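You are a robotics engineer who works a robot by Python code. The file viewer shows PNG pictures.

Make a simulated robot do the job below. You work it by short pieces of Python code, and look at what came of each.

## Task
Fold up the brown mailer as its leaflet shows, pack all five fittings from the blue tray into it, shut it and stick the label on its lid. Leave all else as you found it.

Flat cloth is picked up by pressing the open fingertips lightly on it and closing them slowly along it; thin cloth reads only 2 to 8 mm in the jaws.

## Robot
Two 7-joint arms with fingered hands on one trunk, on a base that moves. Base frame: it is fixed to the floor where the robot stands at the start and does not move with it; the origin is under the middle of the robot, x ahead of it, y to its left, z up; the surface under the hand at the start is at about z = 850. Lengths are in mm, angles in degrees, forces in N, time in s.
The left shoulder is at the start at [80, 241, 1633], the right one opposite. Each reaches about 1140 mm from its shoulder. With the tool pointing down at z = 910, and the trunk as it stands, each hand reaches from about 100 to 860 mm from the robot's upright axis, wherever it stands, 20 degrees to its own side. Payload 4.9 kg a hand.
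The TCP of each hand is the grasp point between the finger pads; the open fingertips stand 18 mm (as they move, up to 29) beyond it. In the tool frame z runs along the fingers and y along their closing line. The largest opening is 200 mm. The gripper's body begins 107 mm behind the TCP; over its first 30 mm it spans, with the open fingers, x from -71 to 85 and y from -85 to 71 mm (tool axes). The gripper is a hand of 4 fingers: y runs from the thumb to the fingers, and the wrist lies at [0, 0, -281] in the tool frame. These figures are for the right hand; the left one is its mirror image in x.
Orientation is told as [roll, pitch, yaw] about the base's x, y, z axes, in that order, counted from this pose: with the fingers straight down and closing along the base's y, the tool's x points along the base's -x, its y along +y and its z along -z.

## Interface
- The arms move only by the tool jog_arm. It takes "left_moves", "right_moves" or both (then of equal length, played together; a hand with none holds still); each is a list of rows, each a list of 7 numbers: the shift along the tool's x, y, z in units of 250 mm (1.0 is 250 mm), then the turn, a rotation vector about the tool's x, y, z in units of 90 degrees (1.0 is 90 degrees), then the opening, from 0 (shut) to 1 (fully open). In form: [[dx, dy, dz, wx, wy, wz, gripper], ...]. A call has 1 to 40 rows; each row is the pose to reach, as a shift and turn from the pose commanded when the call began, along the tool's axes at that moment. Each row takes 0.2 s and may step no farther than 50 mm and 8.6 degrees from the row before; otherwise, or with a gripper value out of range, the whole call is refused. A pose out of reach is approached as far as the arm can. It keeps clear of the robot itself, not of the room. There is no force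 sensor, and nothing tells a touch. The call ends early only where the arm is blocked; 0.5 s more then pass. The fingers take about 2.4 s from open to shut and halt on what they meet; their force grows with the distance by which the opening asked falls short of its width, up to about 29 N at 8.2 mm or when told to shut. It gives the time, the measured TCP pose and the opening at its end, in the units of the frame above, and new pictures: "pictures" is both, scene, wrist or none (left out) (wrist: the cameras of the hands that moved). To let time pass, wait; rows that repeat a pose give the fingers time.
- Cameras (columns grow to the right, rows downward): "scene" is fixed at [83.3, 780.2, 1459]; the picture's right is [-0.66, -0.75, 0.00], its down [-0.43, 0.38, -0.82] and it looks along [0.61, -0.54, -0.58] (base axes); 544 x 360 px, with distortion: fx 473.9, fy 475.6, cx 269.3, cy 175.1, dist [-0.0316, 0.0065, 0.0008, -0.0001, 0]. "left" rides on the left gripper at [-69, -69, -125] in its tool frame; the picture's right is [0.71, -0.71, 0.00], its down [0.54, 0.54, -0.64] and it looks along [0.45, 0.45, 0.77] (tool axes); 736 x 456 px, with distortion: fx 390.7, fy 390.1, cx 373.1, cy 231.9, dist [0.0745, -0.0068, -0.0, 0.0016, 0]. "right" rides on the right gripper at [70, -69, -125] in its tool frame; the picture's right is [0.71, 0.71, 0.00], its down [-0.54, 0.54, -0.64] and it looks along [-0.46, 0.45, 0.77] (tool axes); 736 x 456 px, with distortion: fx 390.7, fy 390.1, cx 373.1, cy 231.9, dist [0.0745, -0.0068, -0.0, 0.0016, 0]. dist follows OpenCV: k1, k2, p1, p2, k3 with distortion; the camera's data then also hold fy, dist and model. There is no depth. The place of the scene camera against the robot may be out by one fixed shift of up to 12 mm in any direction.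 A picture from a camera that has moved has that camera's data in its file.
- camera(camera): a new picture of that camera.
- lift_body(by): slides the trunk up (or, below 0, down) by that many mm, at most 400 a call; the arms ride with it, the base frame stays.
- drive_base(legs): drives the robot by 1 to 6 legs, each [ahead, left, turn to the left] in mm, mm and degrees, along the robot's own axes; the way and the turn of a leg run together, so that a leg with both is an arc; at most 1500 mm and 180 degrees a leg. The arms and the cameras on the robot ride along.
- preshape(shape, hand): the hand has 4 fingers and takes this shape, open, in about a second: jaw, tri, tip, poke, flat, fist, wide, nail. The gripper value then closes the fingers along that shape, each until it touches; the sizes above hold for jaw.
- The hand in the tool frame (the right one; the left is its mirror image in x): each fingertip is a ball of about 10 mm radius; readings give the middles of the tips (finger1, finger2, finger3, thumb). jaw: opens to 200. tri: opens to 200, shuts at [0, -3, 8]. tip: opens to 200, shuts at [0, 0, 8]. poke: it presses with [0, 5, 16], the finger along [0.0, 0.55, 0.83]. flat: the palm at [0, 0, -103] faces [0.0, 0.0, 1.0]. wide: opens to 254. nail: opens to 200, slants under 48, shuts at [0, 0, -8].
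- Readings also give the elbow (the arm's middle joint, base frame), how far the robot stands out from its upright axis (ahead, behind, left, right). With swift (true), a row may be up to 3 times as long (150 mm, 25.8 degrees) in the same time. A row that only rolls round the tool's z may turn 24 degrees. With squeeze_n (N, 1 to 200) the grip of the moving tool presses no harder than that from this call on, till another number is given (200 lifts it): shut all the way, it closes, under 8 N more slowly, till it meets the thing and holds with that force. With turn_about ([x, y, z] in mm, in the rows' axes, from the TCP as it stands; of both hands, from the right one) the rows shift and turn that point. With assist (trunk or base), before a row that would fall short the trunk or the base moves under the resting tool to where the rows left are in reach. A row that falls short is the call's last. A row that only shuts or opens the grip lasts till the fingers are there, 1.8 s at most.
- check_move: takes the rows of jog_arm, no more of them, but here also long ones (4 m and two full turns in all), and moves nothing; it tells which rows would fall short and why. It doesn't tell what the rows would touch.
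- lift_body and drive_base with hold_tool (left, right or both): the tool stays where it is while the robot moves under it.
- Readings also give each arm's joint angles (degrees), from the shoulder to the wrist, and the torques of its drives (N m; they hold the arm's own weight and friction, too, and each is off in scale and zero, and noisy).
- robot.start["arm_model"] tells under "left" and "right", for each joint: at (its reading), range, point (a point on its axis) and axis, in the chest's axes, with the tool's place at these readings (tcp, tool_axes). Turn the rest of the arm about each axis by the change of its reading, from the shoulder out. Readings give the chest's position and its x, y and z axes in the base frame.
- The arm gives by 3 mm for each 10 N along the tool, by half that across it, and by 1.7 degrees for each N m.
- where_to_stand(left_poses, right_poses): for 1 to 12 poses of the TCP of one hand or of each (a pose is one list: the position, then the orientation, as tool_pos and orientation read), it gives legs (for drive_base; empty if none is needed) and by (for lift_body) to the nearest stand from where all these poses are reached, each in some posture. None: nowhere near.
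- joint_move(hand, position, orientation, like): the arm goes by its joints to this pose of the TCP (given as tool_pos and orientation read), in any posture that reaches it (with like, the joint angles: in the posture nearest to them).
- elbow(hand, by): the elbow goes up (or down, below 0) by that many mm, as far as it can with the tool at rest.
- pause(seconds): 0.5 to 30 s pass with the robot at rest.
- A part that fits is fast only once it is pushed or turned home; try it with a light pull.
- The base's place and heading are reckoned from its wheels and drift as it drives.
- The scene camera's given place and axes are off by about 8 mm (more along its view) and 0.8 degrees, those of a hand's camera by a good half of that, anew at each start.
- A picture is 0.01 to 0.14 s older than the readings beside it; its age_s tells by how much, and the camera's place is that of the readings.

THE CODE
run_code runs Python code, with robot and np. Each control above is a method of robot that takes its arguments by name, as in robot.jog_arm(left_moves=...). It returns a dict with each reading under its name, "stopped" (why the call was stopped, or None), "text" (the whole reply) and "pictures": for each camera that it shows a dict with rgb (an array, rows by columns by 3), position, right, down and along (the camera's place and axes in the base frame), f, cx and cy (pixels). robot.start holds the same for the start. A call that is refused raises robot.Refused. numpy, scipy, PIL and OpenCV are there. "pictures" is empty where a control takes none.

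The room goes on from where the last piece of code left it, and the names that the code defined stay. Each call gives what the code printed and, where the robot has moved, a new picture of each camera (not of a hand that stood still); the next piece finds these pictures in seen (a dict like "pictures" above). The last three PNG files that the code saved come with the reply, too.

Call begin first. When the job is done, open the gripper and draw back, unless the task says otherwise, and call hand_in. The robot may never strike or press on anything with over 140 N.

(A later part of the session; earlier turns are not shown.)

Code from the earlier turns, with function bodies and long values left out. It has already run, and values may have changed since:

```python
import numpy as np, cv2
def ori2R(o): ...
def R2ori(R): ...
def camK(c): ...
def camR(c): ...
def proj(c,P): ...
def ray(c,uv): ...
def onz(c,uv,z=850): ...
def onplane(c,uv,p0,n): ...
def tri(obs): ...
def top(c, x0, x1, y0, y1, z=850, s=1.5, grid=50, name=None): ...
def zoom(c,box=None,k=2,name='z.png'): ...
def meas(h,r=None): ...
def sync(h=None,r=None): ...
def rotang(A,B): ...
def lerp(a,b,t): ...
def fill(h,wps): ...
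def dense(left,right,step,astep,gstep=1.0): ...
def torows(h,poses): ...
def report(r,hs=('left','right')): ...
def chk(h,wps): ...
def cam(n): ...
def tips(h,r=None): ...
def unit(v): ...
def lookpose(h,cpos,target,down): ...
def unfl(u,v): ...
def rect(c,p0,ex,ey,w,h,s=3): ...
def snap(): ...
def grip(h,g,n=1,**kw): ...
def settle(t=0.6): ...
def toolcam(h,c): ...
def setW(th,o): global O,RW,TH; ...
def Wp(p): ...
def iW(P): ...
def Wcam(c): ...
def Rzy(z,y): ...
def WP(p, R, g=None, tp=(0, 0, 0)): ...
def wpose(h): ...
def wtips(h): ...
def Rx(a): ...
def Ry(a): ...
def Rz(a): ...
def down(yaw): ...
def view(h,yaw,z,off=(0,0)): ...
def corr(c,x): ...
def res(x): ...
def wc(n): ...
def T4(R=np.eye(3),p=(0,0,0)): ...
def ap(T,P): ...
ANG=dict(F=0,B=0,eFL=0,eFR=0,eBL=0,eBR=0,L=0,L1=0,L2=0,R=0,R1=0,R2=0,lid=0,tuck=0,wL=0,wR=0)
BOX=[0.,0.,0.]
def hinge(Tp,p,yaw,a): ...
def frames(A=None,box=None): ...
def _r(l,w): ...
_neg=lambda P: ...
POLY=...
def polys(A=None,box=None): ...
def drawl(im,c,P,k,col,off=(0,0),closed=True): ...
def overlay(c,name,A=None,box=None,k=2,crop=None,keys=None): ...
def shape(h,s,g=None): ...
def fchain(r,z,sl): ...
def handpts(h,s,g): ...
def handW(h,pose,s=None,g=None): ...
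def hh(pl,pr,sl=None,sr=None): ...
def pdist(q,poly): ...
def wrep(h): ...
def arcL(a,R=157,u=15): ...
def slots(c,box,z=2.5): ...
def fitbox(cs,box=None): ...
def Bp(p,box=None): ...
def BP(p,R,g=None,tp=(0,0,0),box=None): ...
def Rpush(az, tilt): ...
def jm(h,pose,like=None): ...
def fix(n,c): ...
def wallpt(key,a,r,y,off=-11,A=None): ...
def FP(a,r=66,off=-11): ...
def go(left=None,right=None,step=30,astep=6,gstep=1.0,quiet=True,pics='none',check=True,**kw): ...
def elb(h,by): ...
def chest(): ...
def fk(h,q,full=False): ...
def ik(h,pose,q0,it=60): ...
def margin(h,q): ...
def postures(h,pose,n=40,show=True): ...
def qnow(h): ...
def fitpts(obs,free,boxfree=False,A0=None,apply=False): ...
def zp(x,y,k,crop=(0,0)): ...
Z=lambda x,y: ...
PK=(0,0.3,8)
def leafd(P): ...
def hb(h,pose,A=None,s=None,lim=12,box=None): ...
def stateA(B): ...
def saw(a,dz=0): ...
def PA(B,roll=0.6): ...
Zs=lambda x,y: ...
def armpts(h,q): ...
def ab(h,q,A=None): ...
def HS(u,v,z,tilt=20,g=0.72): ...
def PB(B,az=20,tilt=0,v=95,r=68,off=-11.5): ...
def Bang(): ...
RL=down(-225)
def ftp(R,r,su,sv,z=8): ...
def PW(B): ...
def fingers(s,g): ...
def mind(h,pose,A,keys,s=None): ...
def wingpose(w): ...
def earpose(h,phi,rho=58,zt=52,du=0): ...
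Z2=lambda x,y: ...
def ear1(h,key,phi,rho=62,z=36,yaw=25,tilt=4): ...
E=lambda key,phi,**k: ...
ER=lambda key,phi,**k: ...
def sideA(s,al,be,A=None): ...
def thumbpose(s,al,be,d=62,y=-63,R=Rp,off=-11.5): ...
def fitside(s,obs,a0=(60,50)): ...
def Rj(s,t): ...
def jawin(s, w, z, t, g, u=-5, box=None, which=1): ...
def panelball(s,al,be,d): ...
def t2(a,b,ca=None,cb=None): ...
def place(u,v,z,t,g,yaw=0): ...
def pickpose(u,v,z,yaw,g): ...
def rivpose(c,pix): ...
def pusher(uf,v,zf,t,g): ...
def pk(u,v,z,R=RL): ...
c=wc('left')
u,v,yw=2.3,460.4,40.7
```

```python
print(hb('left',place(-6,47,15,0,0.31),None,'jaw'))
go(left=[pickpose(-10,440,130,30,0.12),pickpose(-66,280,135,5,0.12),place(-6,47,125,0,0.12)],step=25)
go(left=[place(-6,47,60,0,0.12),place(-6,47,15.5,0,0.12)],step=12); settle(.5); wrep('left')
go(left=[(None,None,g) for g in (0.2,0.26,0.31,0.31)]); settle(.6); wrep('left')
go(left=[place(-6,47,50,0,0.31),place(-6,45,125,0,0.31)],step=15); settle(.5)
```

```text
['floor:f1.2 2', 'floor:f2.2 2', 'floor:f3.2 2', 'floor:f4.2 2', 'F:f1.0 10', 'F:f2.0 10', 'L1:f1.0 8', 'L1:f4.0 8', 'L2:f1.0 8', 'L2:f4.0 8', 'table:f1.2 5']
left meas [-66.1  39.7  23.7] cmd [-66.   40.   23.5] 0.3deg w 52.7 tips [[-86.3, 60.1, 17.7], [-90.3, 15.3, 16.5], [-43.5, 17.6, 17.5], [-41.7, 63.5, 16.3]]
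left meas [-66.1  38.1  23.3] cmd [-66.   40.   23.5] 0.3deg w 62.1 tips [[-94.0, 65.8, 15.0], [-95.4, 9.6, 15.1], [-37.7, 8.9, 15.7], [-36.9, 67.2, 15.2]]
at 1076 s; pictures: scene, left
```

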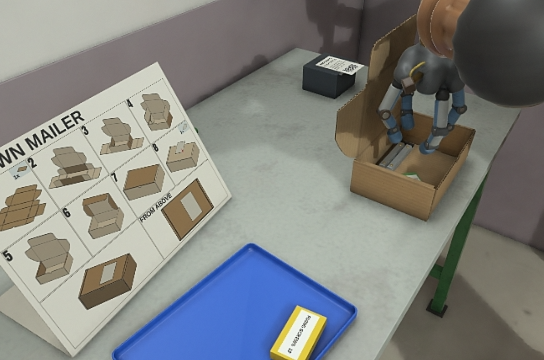

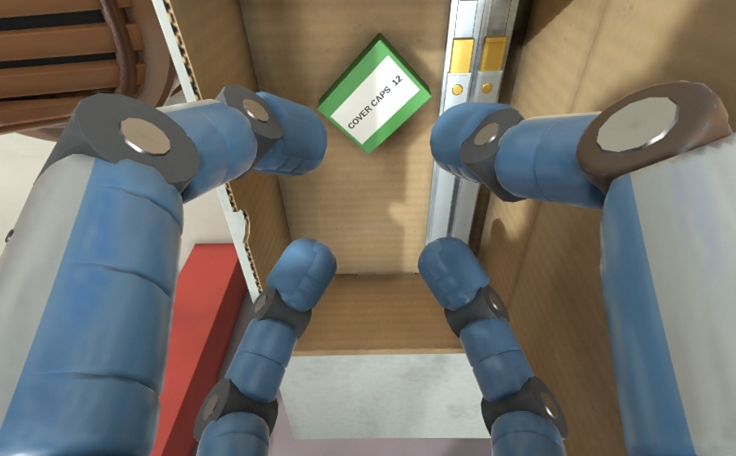

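```python
go(left=[pickpose(-68,300,135,0,0.31),pickpose(-90,470,120,0,0.31)],step=30,squeeze_n=200)
shape('left','poke',1.0)
go(left=[pk(-119,478,45)],step=15); settle(.7); wrep('left')
c=wc('left'); top(c,-150,-20,410,550,z=19,s=6,grid=10,name='/tmp/t.png')
```

```text
left meas [-117.4  477.6   54. ] cmd [-118.8  478.2   53. ] 0.2deg w 0.0 tips [[-141.6, 501.5, 92.5], [-141.6, 453.8, 93.0], [-93.0, 453.3, 92.0], [-117.9, 478.0, 46.0]]
at 1085 s; pictures: scene, left, t.png
```

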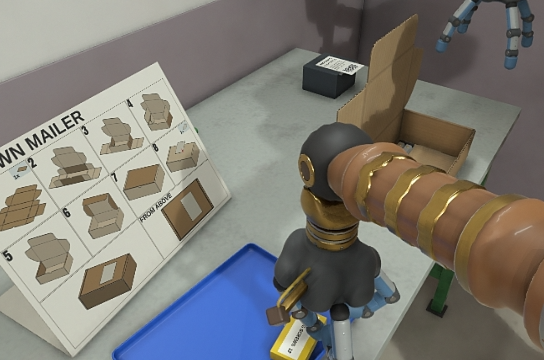

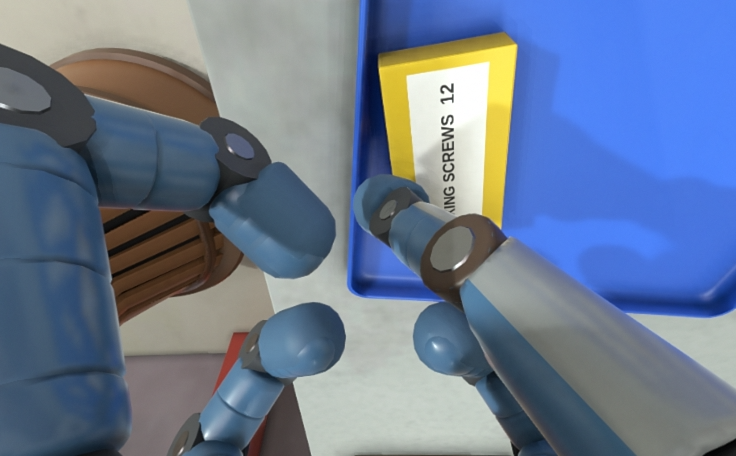

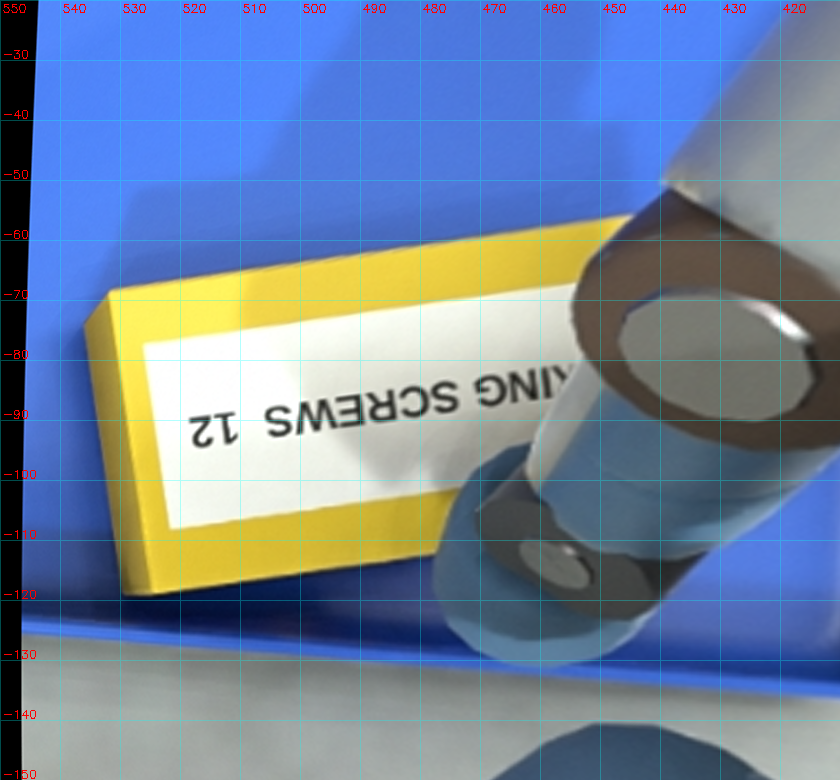

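```python
go(left=[pk(-123.5,478.5,40),pk(-123.5,478.5,24.5)],step=6); settle(.5); wrep('left')
go(left=[pk(-119,479,21),pk(-113,480,18.5),pk(-65,486.7,18.5)],step=5)
go(left=[pk(-71,486,19),pk(-71,486,50),pk(-35,490,90)],step=12)
shape('left','jaw',0.48); go(left=[pickpose(-30,492,60,8,0.48)]); settle(.7); wrep('left')
c=wc('left'); top(c,-110,50,410,570,z=19,s=6,grid=10,name='/tmp/t.png')
```

```text
left meas [-123.   477.5   33.7] cmd [-123.3  478.7   32.5] 0.2deg w 0.0 tips [[-147.2, 501.3, 72.2], [-147.3, 453.7, 72.7], [-98.6, 453.2, 71.7], [-123.5, 477.9, 25.7]]
left meas [-29.2 490.6  61.2] cmd [-30. 492.  60.] 0.5deg w 95.5 tips [[-75.2, 525.6, 53.5], [-64.3, 445.9, 52.5], [16.4, 456.7, 52.6], [5.3, 536.4, 53.8]]
at 1098 s; pictures: scene, left, t.png
```

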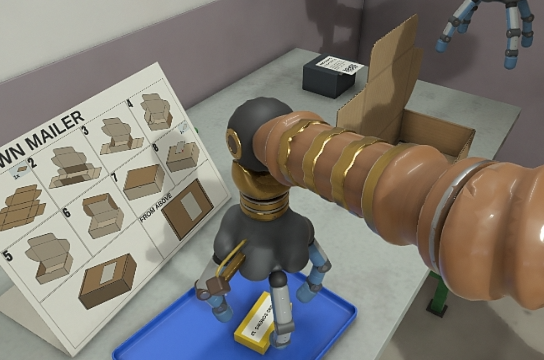

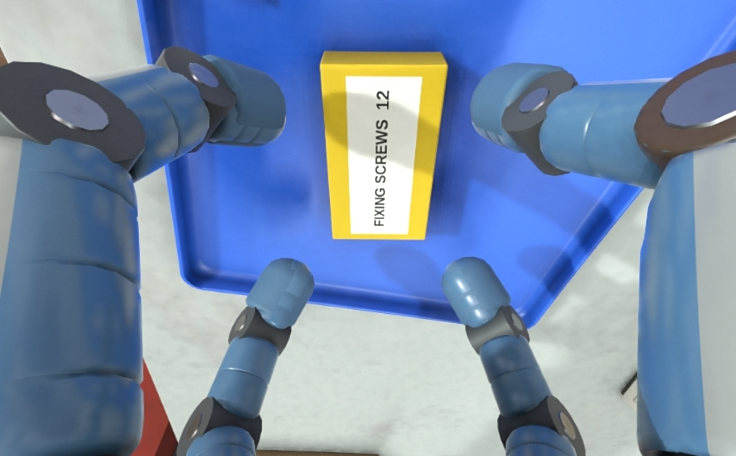

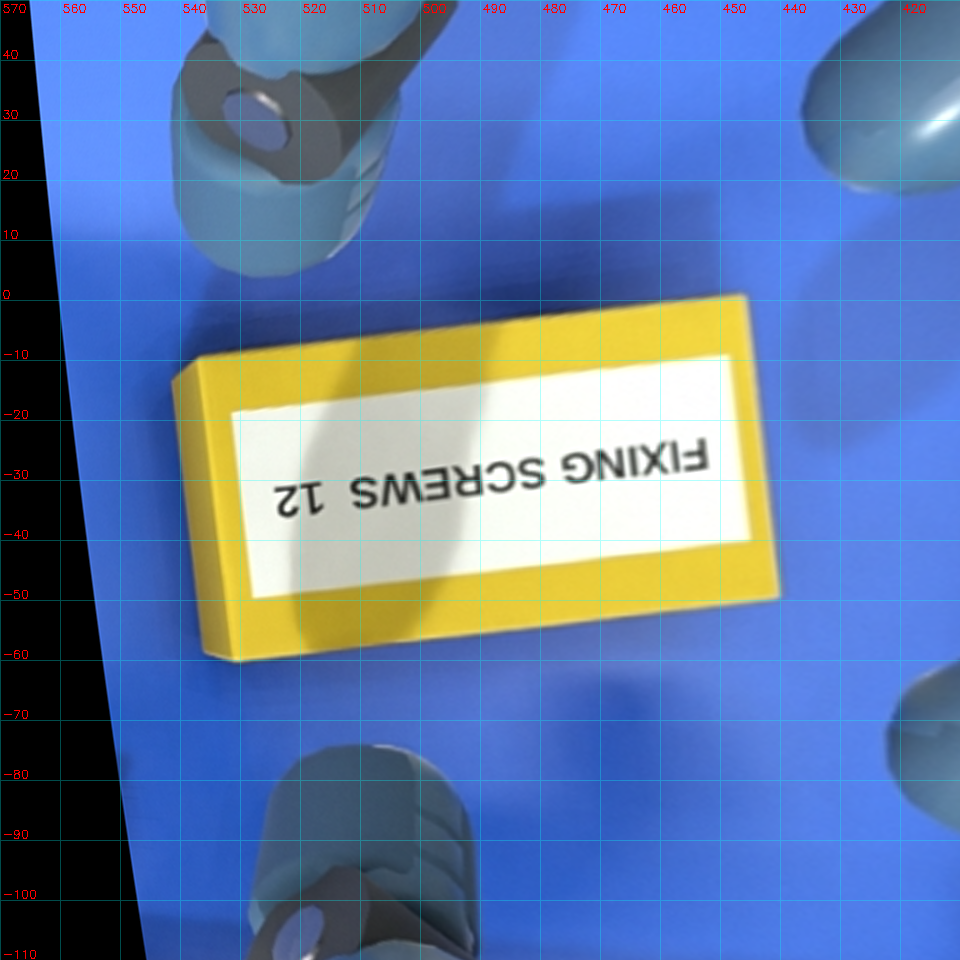

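```python
u,v,yw=-30,489.5,6.7
go(left=[pickpose(u,v,50,yw,0.48),pickpose(u,v,22.5,yw,0.48)],step=8); settle(.5); wrep('left')
go(left=[(None,None,g) for g in (0.43,0.38,0.33,0.28,0.28)],squeeze_n=12); settle(.8); wrep('left')
go(left=[pickpose(u,v,60,yw,0.28)],step=8); settle(.7); wrep('left')
print(hb('left',place(-8,-41,15.5,0,0.43),None,'jaw'))
```

```text
left meas [-29.4 489.3  23.9] cmd [-30.  489.5  22.5] 0.3deg w 95.5 tips [[-74.7, 525.0, 15.9], [-65.3, 445.1, 15.6], [15.5, 454.3, 15.6], [6.0, 534.2, 16.1]]
left meas [-29.4 489.3  23.9] cmd [-30.  489.5  22.5] 0.3deg w 72.0 tips [[-65.1, 514.8, 15.3], [-58.1, 456.6, 17.1], [4.7, 464.1, 16.6], [-2.2, 523.4, 17.2]]
left meas [-29.  490.2  60.4] cmd [-30.  489.5  60. ] 0.3deg w 72.1 tips [[-64.7, 515.7, 51.8], [-57.7, 457.5, 53.6], [5.6, 464.8, 53.3], [-1.7, 524.3, 53.7]]
['floor:f1.2 3', 'floor:f2.2 3', 'floor:f3.2 3', 'floor:f4.2 3', 'F:f1.0 3', 'F:f2.0 3', 'R1:f2.0 9', 'R1:f3.0 9', 'R2:f2.0 9', 'R2:f3.0 9', 'table:f1.2 6']
at 1106 s; pictures: scene, left
```

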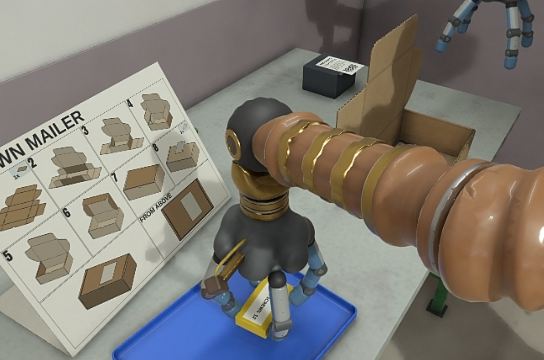

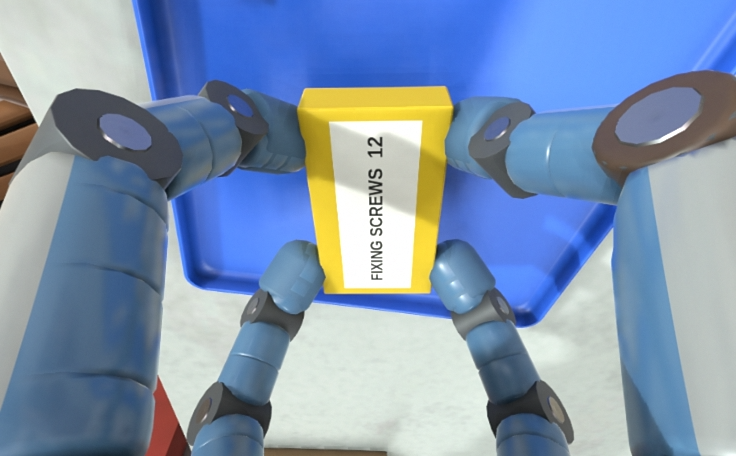

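```python
go(left=[pickpose(-35,470,130,5,0.28),pickpose(-68,280,135,0,0.28),place(-8,-41,125,0,0.28)],step=25)
go(left=[place(-7,-41,60,0,0.28),place(-7,-41,15.5,0,0.28)],step=12); settle(.5); wrep('left')
go(left=[(None,None,g) for g in (0.36,0.40,0.43,0.43)]); settle(.6); wrep('left')
go(left=[place(-7,-41,50,0,0.43),place(-7,-30,100,0,0.43),place(-7,20,130,0,0.43)],step=15); settle(.5)
```

```text
left meas [-65.2 -47.7  25.9] cmd [-67.  -48.   23.5] 0.1deg w 72.1 tips [[-98.4, -18.0, 19.2], [-97.4, -76.9, 19.1], [-33.7, -76.9, 18.8], [-34.2, -16.9, 19.3]]
left meas [-65.4 -48.1  25.8] cmd [-67.  -48.   23.5] 0.2deg w 85.9 tips [[-101.9, -11.7, 17.9], [-101.9, -85.0, 18.4], [-28.8, -84.5, 18.6], [-27.3, -11.2, 17.7]]
at 1120 s; pictures: scene, left
```

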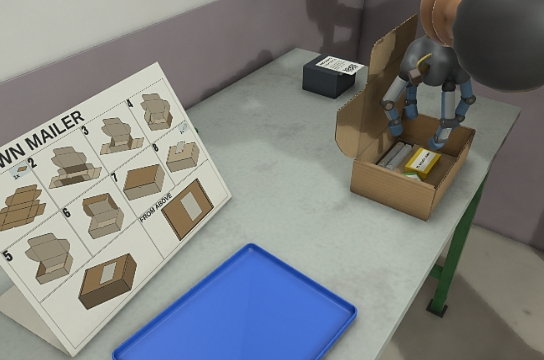

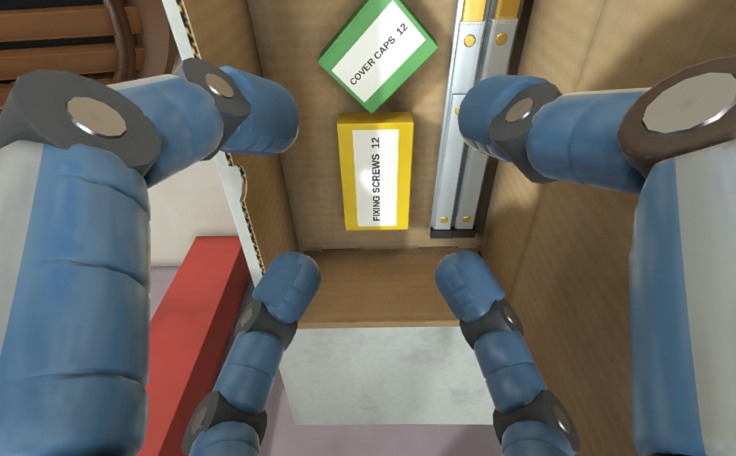

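```python
go(left=[pickpose(-68,300,135,0,0.21),pickpose(-72,590,110,-25.7,0.21),pickpose(-74,599,50,-25.7,0.21)],step=30,squeeze_n=200); settle(.7); wrep('left')
c=wc('left'); top(c,-140,-10,530,670,z=15,s=6,grid=10,name='/tmp/t.png')
```

```text
left meas [-74.8 600.9  53. ] cmd [-74. 599.  50.] 0.1deg w 42.2 tips [[-85.2, 631.0, 45.1], [-103.4, 590.3, 45.4], [-65.1, 572.5, 45.5], [-45.7, 611.4, 45.5]]
at 1127 s; pictures: scene, left, t.png
```

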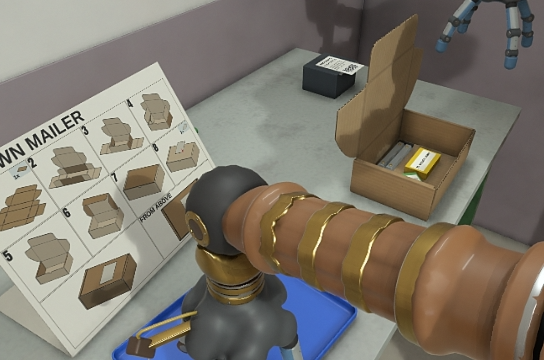

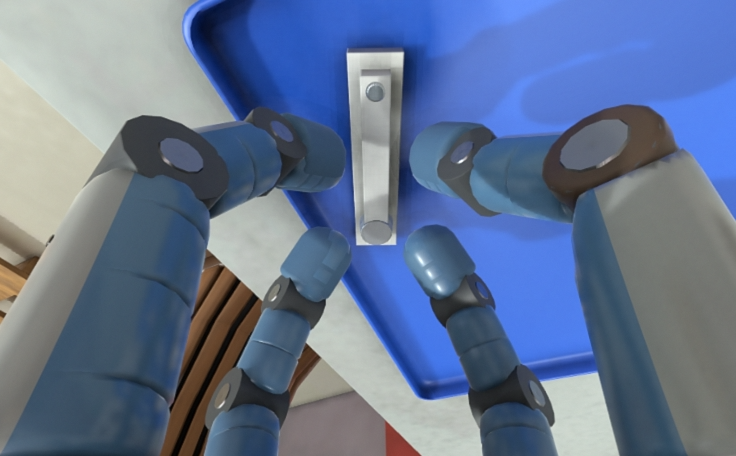

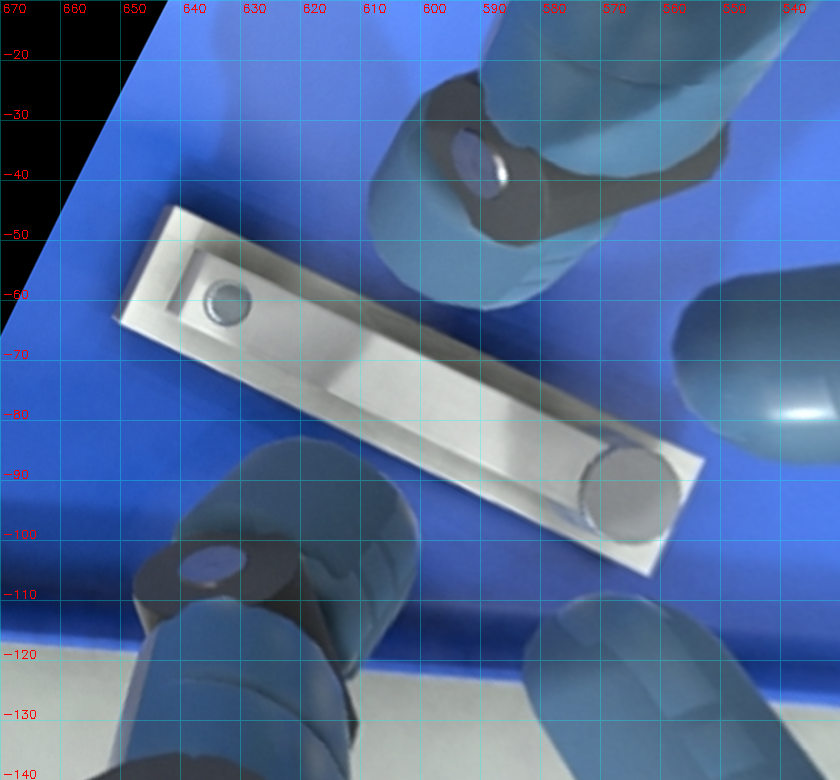

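```python
u,v,yw=-75,597.5,-25.7
go(left=[pickpose(u,v,45,yw,0.21),pickpose(u,v,22,yw,0.21)],step=8); settle(.5); wrep('left')
go(left=[(None,None,g) for g in (0.17,0.13,0.09,0.05,0.05)],squeeze_n=12); settle(.8); wrep('left')
go(left=[pickpose(u,v,55,yw,0.05)],step=6); settle(.7); wrep('left')
for uu,t,z in [(46,28,29),(48,30,30)]: print(hb('left',place(uu,-10,z,t,0.18),None,'jaw'))
```

```text
left meas [-73.9 597.5  23.3] cmd [-75.  597.5  22. ] 0.1deg w 42.3 tips [[-84.4, 627.6, 15.4], [-102.5, 586.9, 15.7], [-64.3, 569.1, 15.8], [-44.9, 608.0, 15.8]]
left meas [-74.  597.5  22.9] cmd [-75.  597.5  22. ] 0.1deg w 36.9 tips [[-81.4, 612.8, 20.6], [-93.3, 594.8, 19.7], [-63.6, 579.6, 19.5], [-54.5, 604.3, 18.0]]
left meas [-75.3 597.3  56.6] cmd [-75.  597.5  55. ] 0.1deg w 37.0 tips [[-82.6, 612.5, 54.3], [-94.6, 594.6, 53.4], [-64.8, 579.3, 53.2], [-55.8, 604.1, 51.7]]
['floor:f1.2 7', 'floor:f2.2 7', 'B:f3.2 6', 'B:f4.2 6', 'lid:f3.0 8', 'lid:f4.0 8', 'table:f1.2 10']
['floor:f1.2 7', 'floor:f2.2 7', 'B:f3.2 5', 'B:f4.2 5', 'lid:f3.1 8', 'lid:f4.1 8', 'table:f1.2 10']
at 1133 s; pictures: scene, left
```

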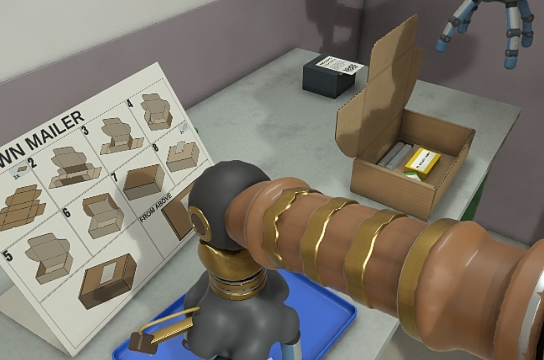

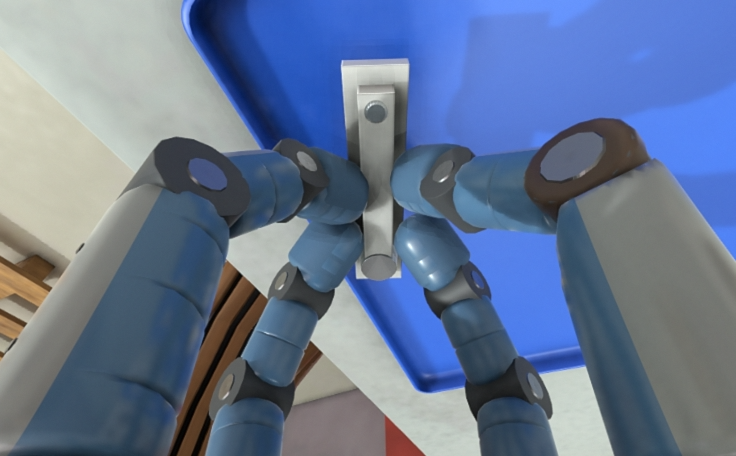

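```python
go(left=[pickpose(-75,580,130,-22,0.05),pickpose(-68,280,135,0,0.05),place(-5,-38,125,0,0.05)],step=25)
go(left=[place(-4,-38,60,0,0.05),place(-4,-38,30.5,0,0.05)],step=10); settle(.5); wrep('left')
go(left=[(None,None,g) for g in (0.12,0.17,0.22,0.22)]); settle(.6); wrep('left')
go(left=[place(-4,-38,60,0,0.22),place(-7,-20,110,0,0.22),place(-7,40,140,0,0.22)],step=15); settle(.5)
go(left=[(None,None,0.45)],squeeze_n=200); settle(.5)
```

```text
left meas [-63.9 -44.9  38.9] cmd [-64.  -45.   38.5] 0.1deg w 37.0 tips [[-77.1, -34.4, 36.6], [-80.1, -55.8, 35.7], [-46.6, -56.6, 35.5], [-49.3, -30.3, 34.0]]
left meas [-62.8 -43.8  40.1] cmd [-64.  -45.   38.5] 0.1deg w 44.4 tips [[-84.7, -21.6, 32.0], [-86.0, -67.0, 32.0], [-40.3, -67.1, 32.1], [-39.8, -21.2, 32.8]]
at 1151 s; pictures: scene, left
```

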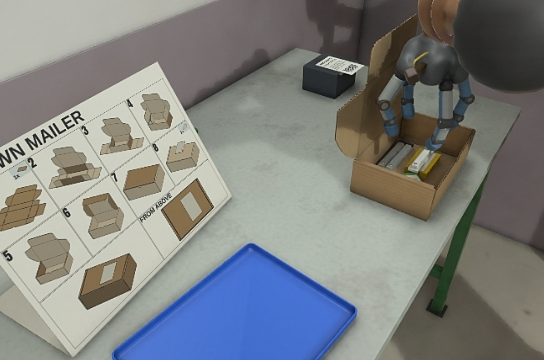

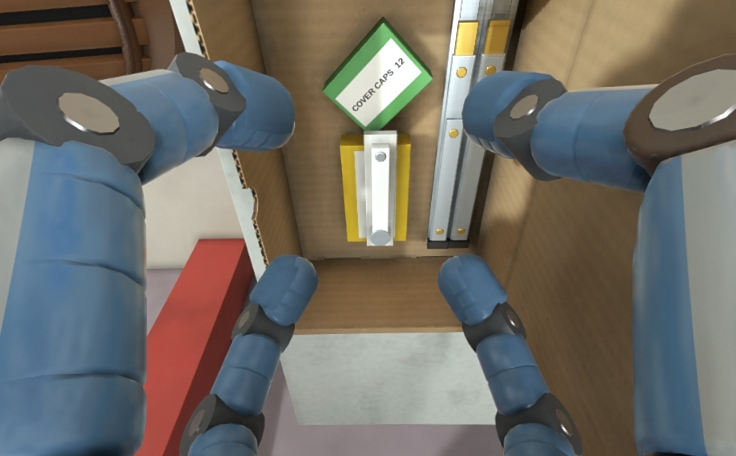

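```python
q=BP([-150,40,190],Ry(-45)@down(-135),1.0)
print(hb('left',q,None,'jaw'),chk('left',[BP([-100,60,180],RL,0.6),q])['text'][:60])
go(left=[BP([-100,60,180],RL,0.6),q]); settle(1)
cF=wc('left'); overlay(cF,'/tmp/o.png',k=2)
```

```text
every row is in reach
left fingertips at the last pose, as now bent (base frame): [[336.0, -40.0, 1009.0], [388.0, -29.0, 1063.0], [372.0, 46.0, 1063.0], [319.0, 35.0, 1008.0]]
[] every row is in reach
left fingertips at the last pose, as n
at 1156 s; pictures: scene, left, o.png
```

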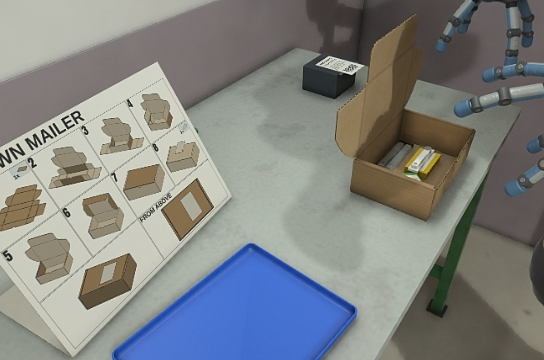

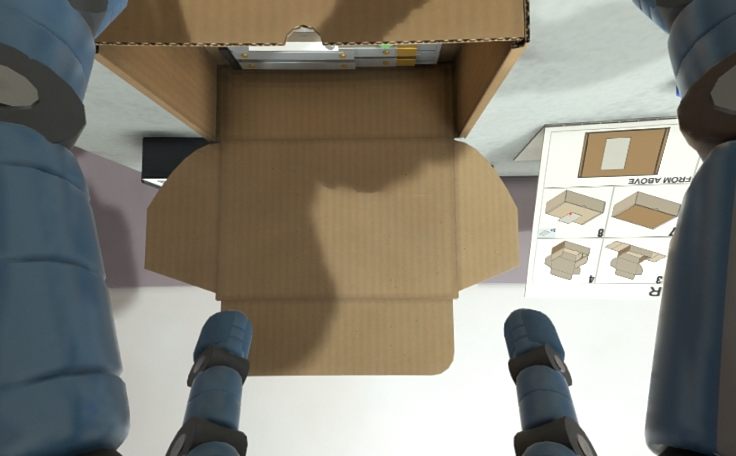

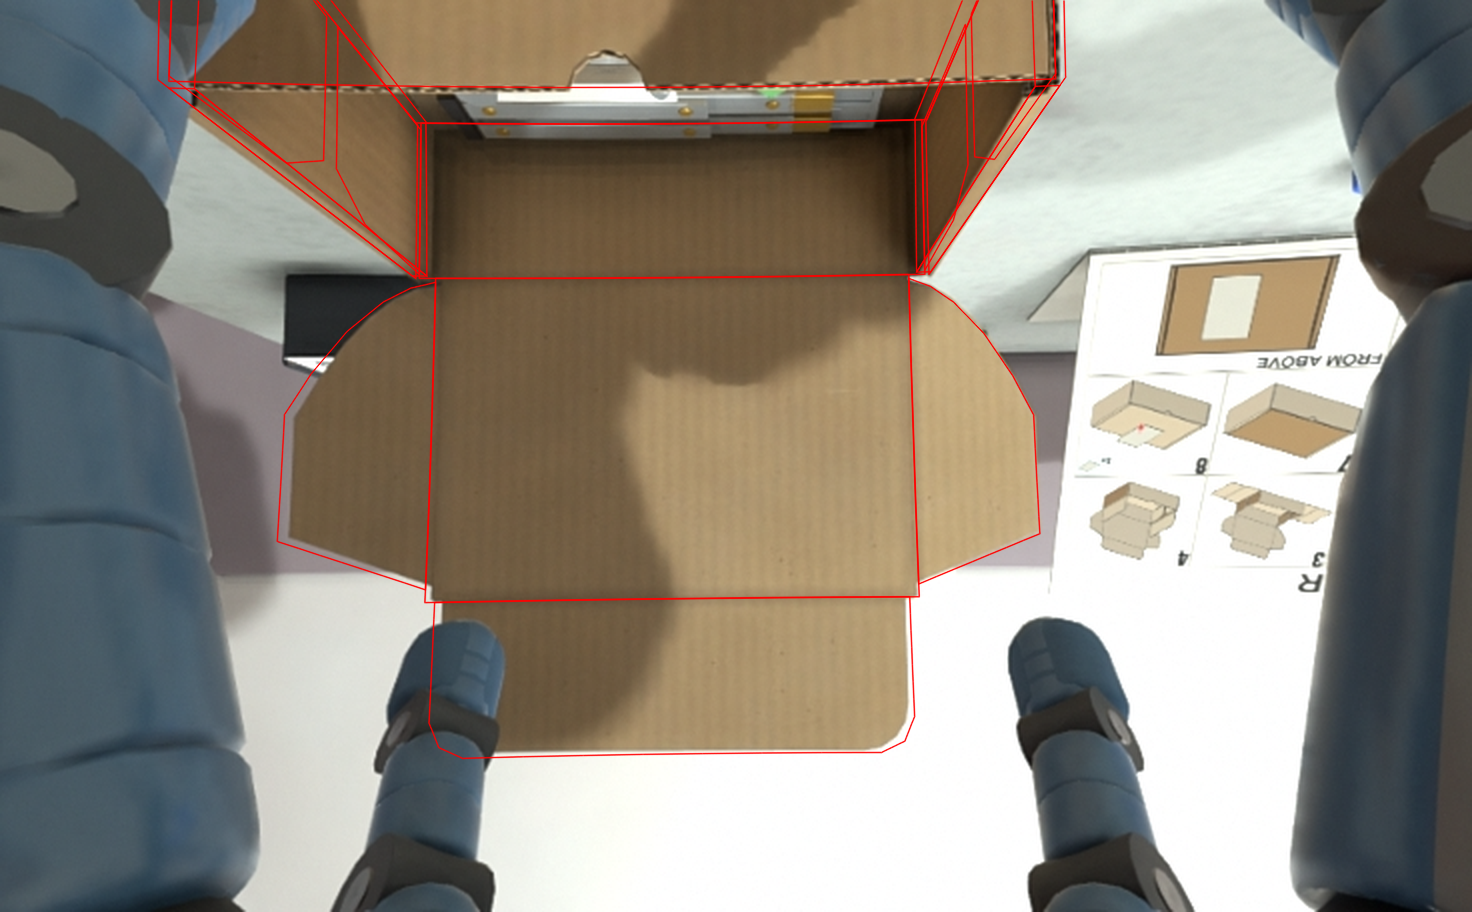

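```python
T=frames(); 
print({k:T[k].round(2).tolist() for k in ('lid','wL','wR','tuck')})
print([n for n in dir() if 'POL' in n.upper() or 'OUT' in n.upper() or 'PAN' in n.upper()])
```

```text
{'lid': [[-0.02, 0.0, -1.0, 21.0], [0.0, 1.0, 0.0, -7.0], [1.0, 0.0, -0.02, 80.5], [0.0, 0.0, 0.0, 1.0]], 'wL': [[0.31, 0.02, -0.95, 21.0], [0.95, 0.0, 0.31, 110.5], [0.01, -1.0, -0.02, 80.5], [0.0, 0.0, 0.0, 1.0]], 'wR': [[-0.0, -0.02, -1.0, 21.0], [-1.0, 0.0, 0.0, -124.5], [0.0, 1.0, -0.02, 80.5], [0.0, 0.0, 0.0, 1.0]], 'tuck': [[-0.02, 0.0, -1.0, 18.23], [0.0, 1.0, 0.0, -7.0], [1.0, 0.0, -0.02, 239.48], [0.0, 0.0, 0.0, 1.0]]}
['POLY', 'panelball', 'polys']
at 1156 s; pictures: none, as the robot has not moved
```

```python
print({k:POLY[k] for k in ('wL','wR','tuck','lid')})
ANG['B']=88.5
h=lambda x,y:np.array([x,y])/2-0.25
obs=[(cF,'lid',(159,-117.5),h(433,600)),(cF,'lid',(159,117.5),h(917,596)),(cF,'wR',(69.5,68),h(294,417)),(cF,'wR',(69.5,129),h(289,536)),(cF,'wL',(69.5,-68),h(1033,415)),(cF,'wL',(69.5,-129),h(1039,532))]
fitpts(obs,['lid','wR','wL'])
cs=wc('scene'); overlay(cs,'/tmp/o.png',k=6,crop=(320,0,500,230))
cr=wc('right'); overlay(cr,'/tmp/o2.png',k=4,crop=(180,230,500,456))
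```

```text
{'wL': [(0, -2), (12, -5), (25, -12), (42, -27), (58, -48), (69.5, -68), (69.5, -129), (0, -153)], 'wR': [(0, 2), (12, 5), (25, 12), (42, 27), (58, 48), (69.5, 68), (69.5, 129), (0, 153)], 'tuck': [(0, -113), (55, -113), (66, -108), (71, -97), (71, 97), (66, 108), (55, 113), (0, 113)], 'lid': [(0, -117.5), (159, -117.5), (159, 117.5), (0, 117.5)]}
{'lid': np.float64(0.4), 'wR': np.float64(-2.6), 'wL': np.float64(-15.6)} [] res 2.4
at 1156 s; pictures: o.png, o2.png
```

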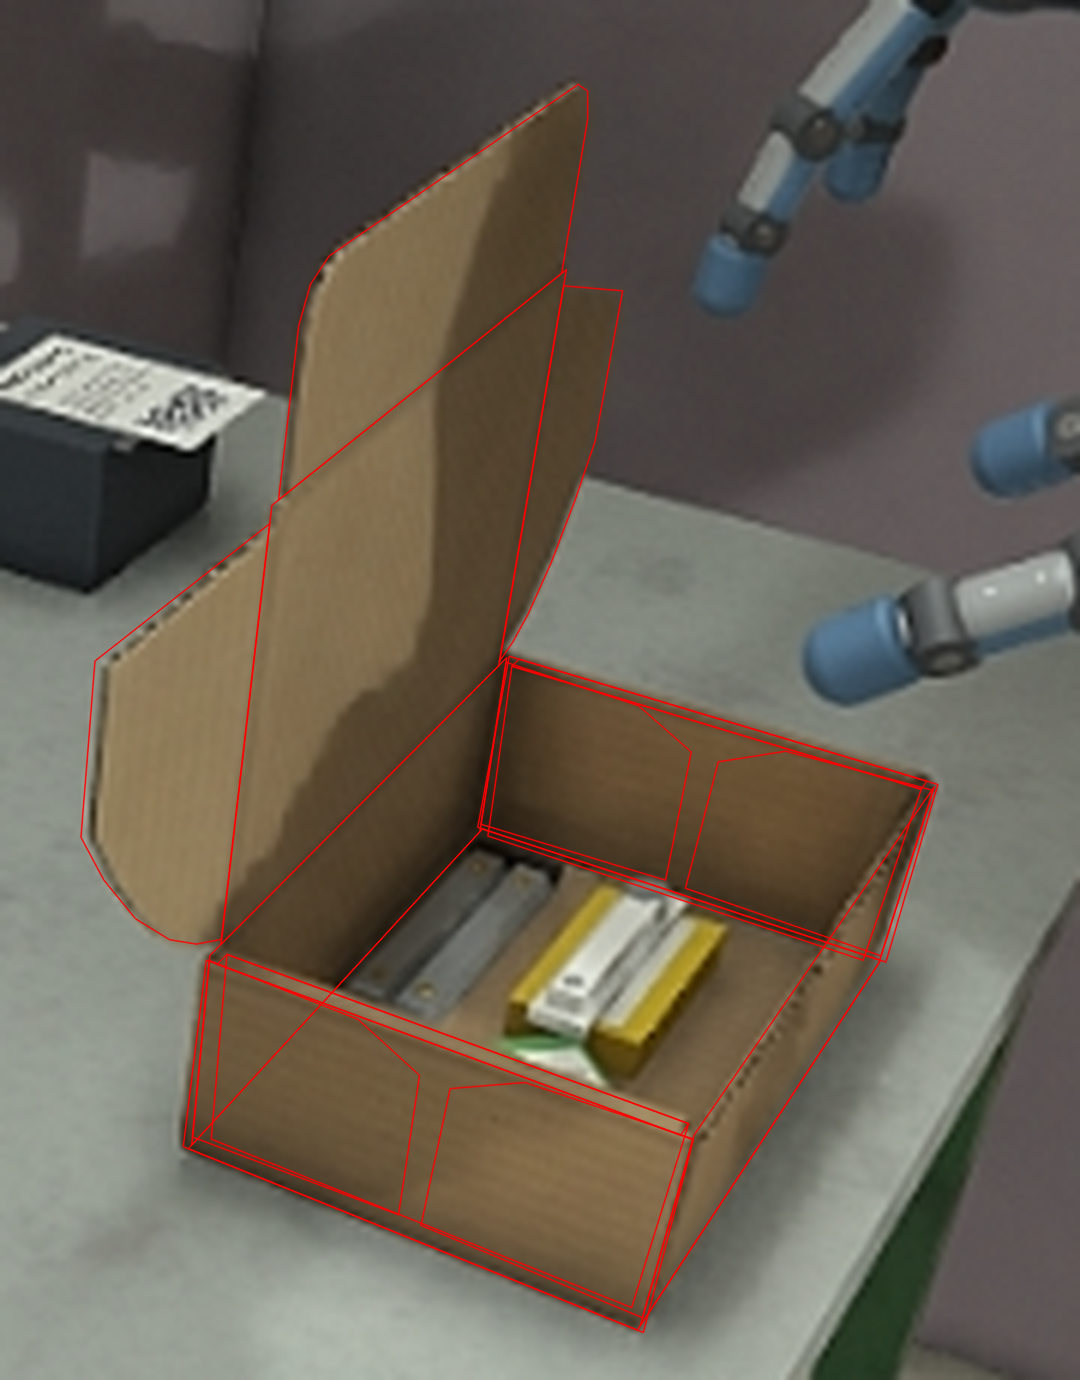

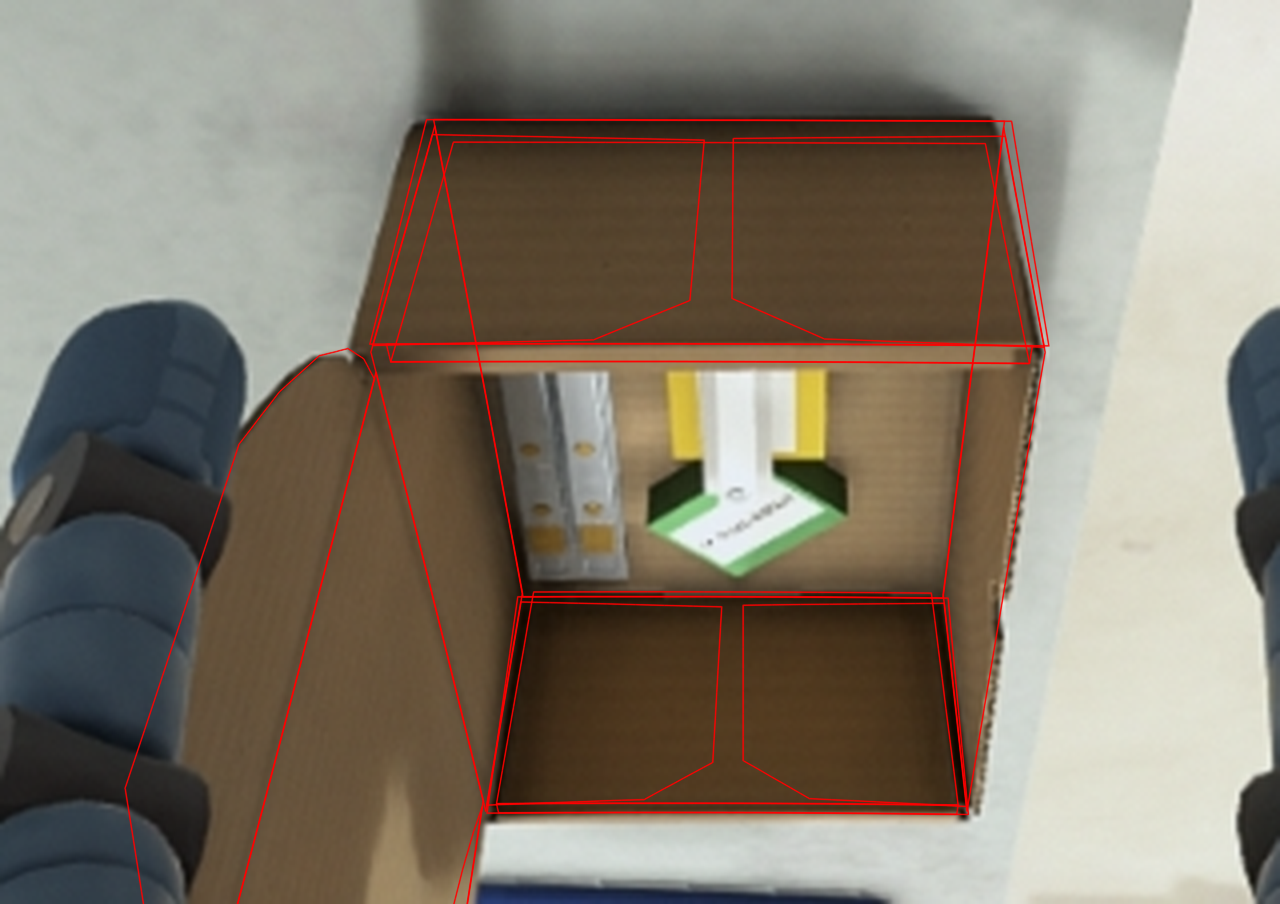

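```python
BOX[:]=[-58,-7,0]; ANG.update(B=89,lid=0.5,wR=-2.5,wL=-16,F=88.5)
def wingpose(s,ang,lid,R,d=55,l=78,off=-11.5):
    A=dict(ANG); A['w'+s]=ang; A['lid']=lid
    p=ap(frames(A)['w'+s],[d,-l if s=='L' else l,off]); return WP(p,R,1.0,PK),A,p
RwL=Rpush(-105,55)
holdR=jawin('R',124.5,88,0,0.42,u=-4,which=-1)
print(hb('right',holdR,None,'jaw'))
WL=[]
for a,l in [(-16,0.5),(0,3),(15,5),(30,5),(45,5),(60,5),(75,4),(88,2),(97,1)]:
    q,A,p=wingpose('L',a,l,RwL); WL.append(q); print(a,p.round(0),hb('left',q,A,'poke'),hh(q,holdR,'poke','jaw'))
preL=[WP([-120,260,200],RwL,1.0,PK),WP([20,240,170],RwL,1.0,PK),WP([66,215,158],RwL,1.0,PK),WP([62,160,158],RwL,1.0,PK)]
for q in preL: print(hb('left',q,None,'poke'))
print(chk('left',[BP([-120,150,200],RL,1.0)]+preL+WL)['text'][:80])
```

```text
['eFR:f1.2 0', 'eBR:f4.2 0', 'R:f1.2 -3', 'R:f4.2 -3', 'R1:f1.2 -3', 'R1:f4.2 -3', 'R2:f1.2 -3', 'R2:f4.2 -3']
-16 [ 51. 160. 158.] ['wL:f2.2 0', 'wL:f4.2 0'] (183, 'f4.2', 'f3.0')
0 [ 33. 165. 159.] ['wL:f2.2 7', 'wL:f4.2 0'] (184, 'f4.2', 'f3.0')
15 [ 16. 167. 158.] ['wL:f2.2 12', 'wL:f4.2 0'] (183, 'f4.2', 'f3.0')
30 [  1. 164. 157.] ['wL:f4.2 0'] (179, 'f4.2', 'f3.0')
45 [-12. 158. 156.] ['wL:f2.1 12', 'wL:f4.2 0'] (173, 'f4.2', 'f3.0')
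60 [-23. 148. 155.] ['wL:f2.1 11', 'wL:f4.2 0'] (163, 'f2.1', 'body')
75 [-30. 136. 156.] ['wL:f2.2 10', 'wL:f4.2 0'] (150, 'f2.1', 'body')
88 [-32. 124. 158.] ['wL:f2.2 9', 'wL:f4.2 0'] (138, 'f2.1', 'body')
97 [-32. 115. 158.] ['wL:f2.2 9', 'wL:f4.2 0'] (130, 'f2.1', 'body')
[]
[]
[]
['wL:f2.2 11', 'wL:f4.2 10']
every row is in reach
left fingertips at the last pose, as now bent (base frame): [[396.0, 125.0, 1010.0], [502.0, 57.0, 1100.0], [615.0, 114.0, 1010.0], [508.0, 182.0, 919.0]]
every row is in reach
left fingertips at the last pose, as now bent (base frame)
at 1156 s; pictures: scene
```

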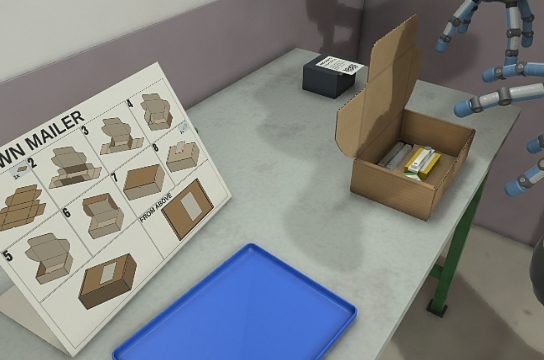

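```python
go(left=[BP([-120,150,200],RL,1.0),BP([-80,270,200],RL,1.0)])
shape('left','poke',1.0)
grip('right',0.42)
go(right=[jawin('R',230,150,0,0.42,u=-12,which=-1),jawin('R',124.5,125,0,0.42,u=-8,which=-1),jawin('R',124.5,100,0,0.42,u=-4,which=-1)],step=25)
settle(.5); wrep('right')
go(right=[jawin('R',124.5,88,0,0.42,u=-4,which=-1)],step=5); settle(.5); wrep('right')
go(left=preL,step=25); settle(.5); wrep('left')
```

```text
right meas [-64.6 -95.  106.3] cmd [-62.  -94.7 108. ] 0.1deg w 83.3 tips [[-101.0, -131.0, 97.7], [-100.5, -58.8, 98.7], [-28.0, -58.3, 98.1], [-28.6, -131.3, 98.6]]
right meas [-63.3 -96.4 100.3] cmd [-62.  -94.7  96. ] 0.9deg w 82.8 tips [[-100.3, -131.8, 93.0], [-99.2, -60.3, 92.3], [-26.7, -59.9, 91.6], [-27.3, -132.8, 93.0]]
left meas [ 63.4 166.5 162.9] cmd [ 63.7 166.5 162.3] 0.1deg w 0.1 tips [[39.0, 206.1, 184.5], [66.3, 178.9, 212.9], [104.6, 189.3, 186.2], [61.3, 159.9, 158.3]]
at 1179 s; pictures: scene, right, left
```

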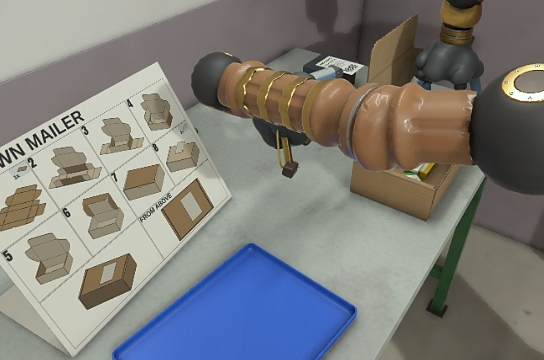

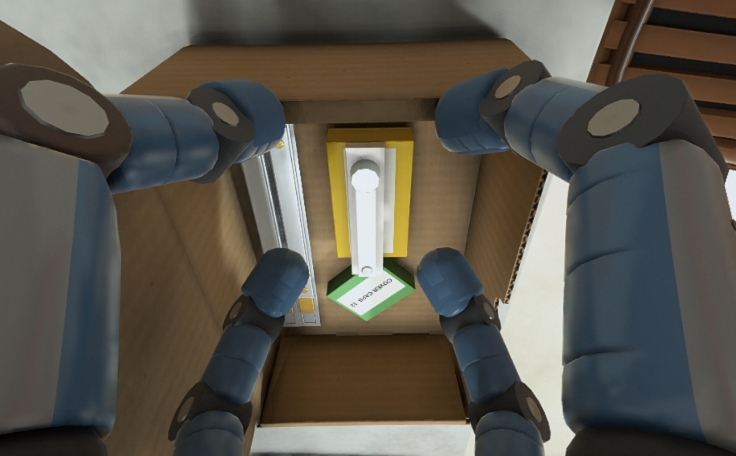

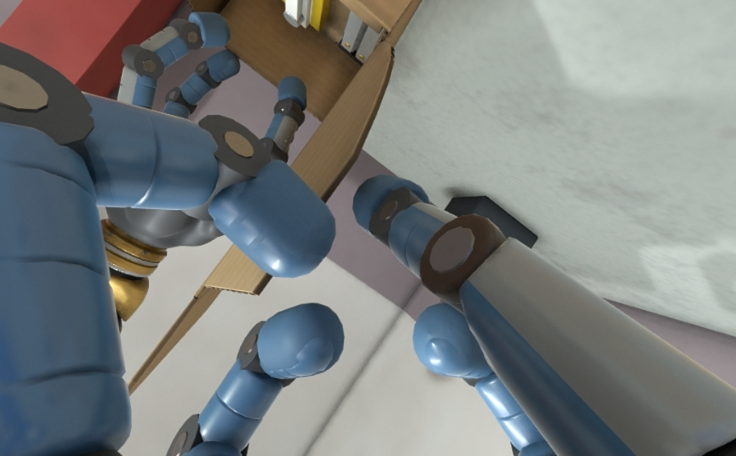

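```python
go(left=WL[:5],step=8); settle(.5); wrep('left'); wrep('right')
A=dict(ANG,wL=45,lid=5)
c=wc('left'); overlay(c,'/tmp/o.png',A,k=2)
```

```text
left meas [-10.3 165.9 163.6] cmd [-10.  164.  160.5] 0.2deg w 0.1 tips [[-34.7, 205.5, 185.3], [-7.4, 178.2, 213.7], [30.9, 188.7, 187.0], [-12.6, 158.6, 160.4]]
right meas [-63.2 -96.7 100.4] cmd [-62.  -94.7  96. ] 1.1deg w 83.3 tips [[-100.3, -134.6, 93.0], [-99.2, -60.5, 92.6], [-26.7, -60.2, 91.3], [-26.5, -133.7, 93.1]]
at 1183 s; pictures: scene, left, o.png
```

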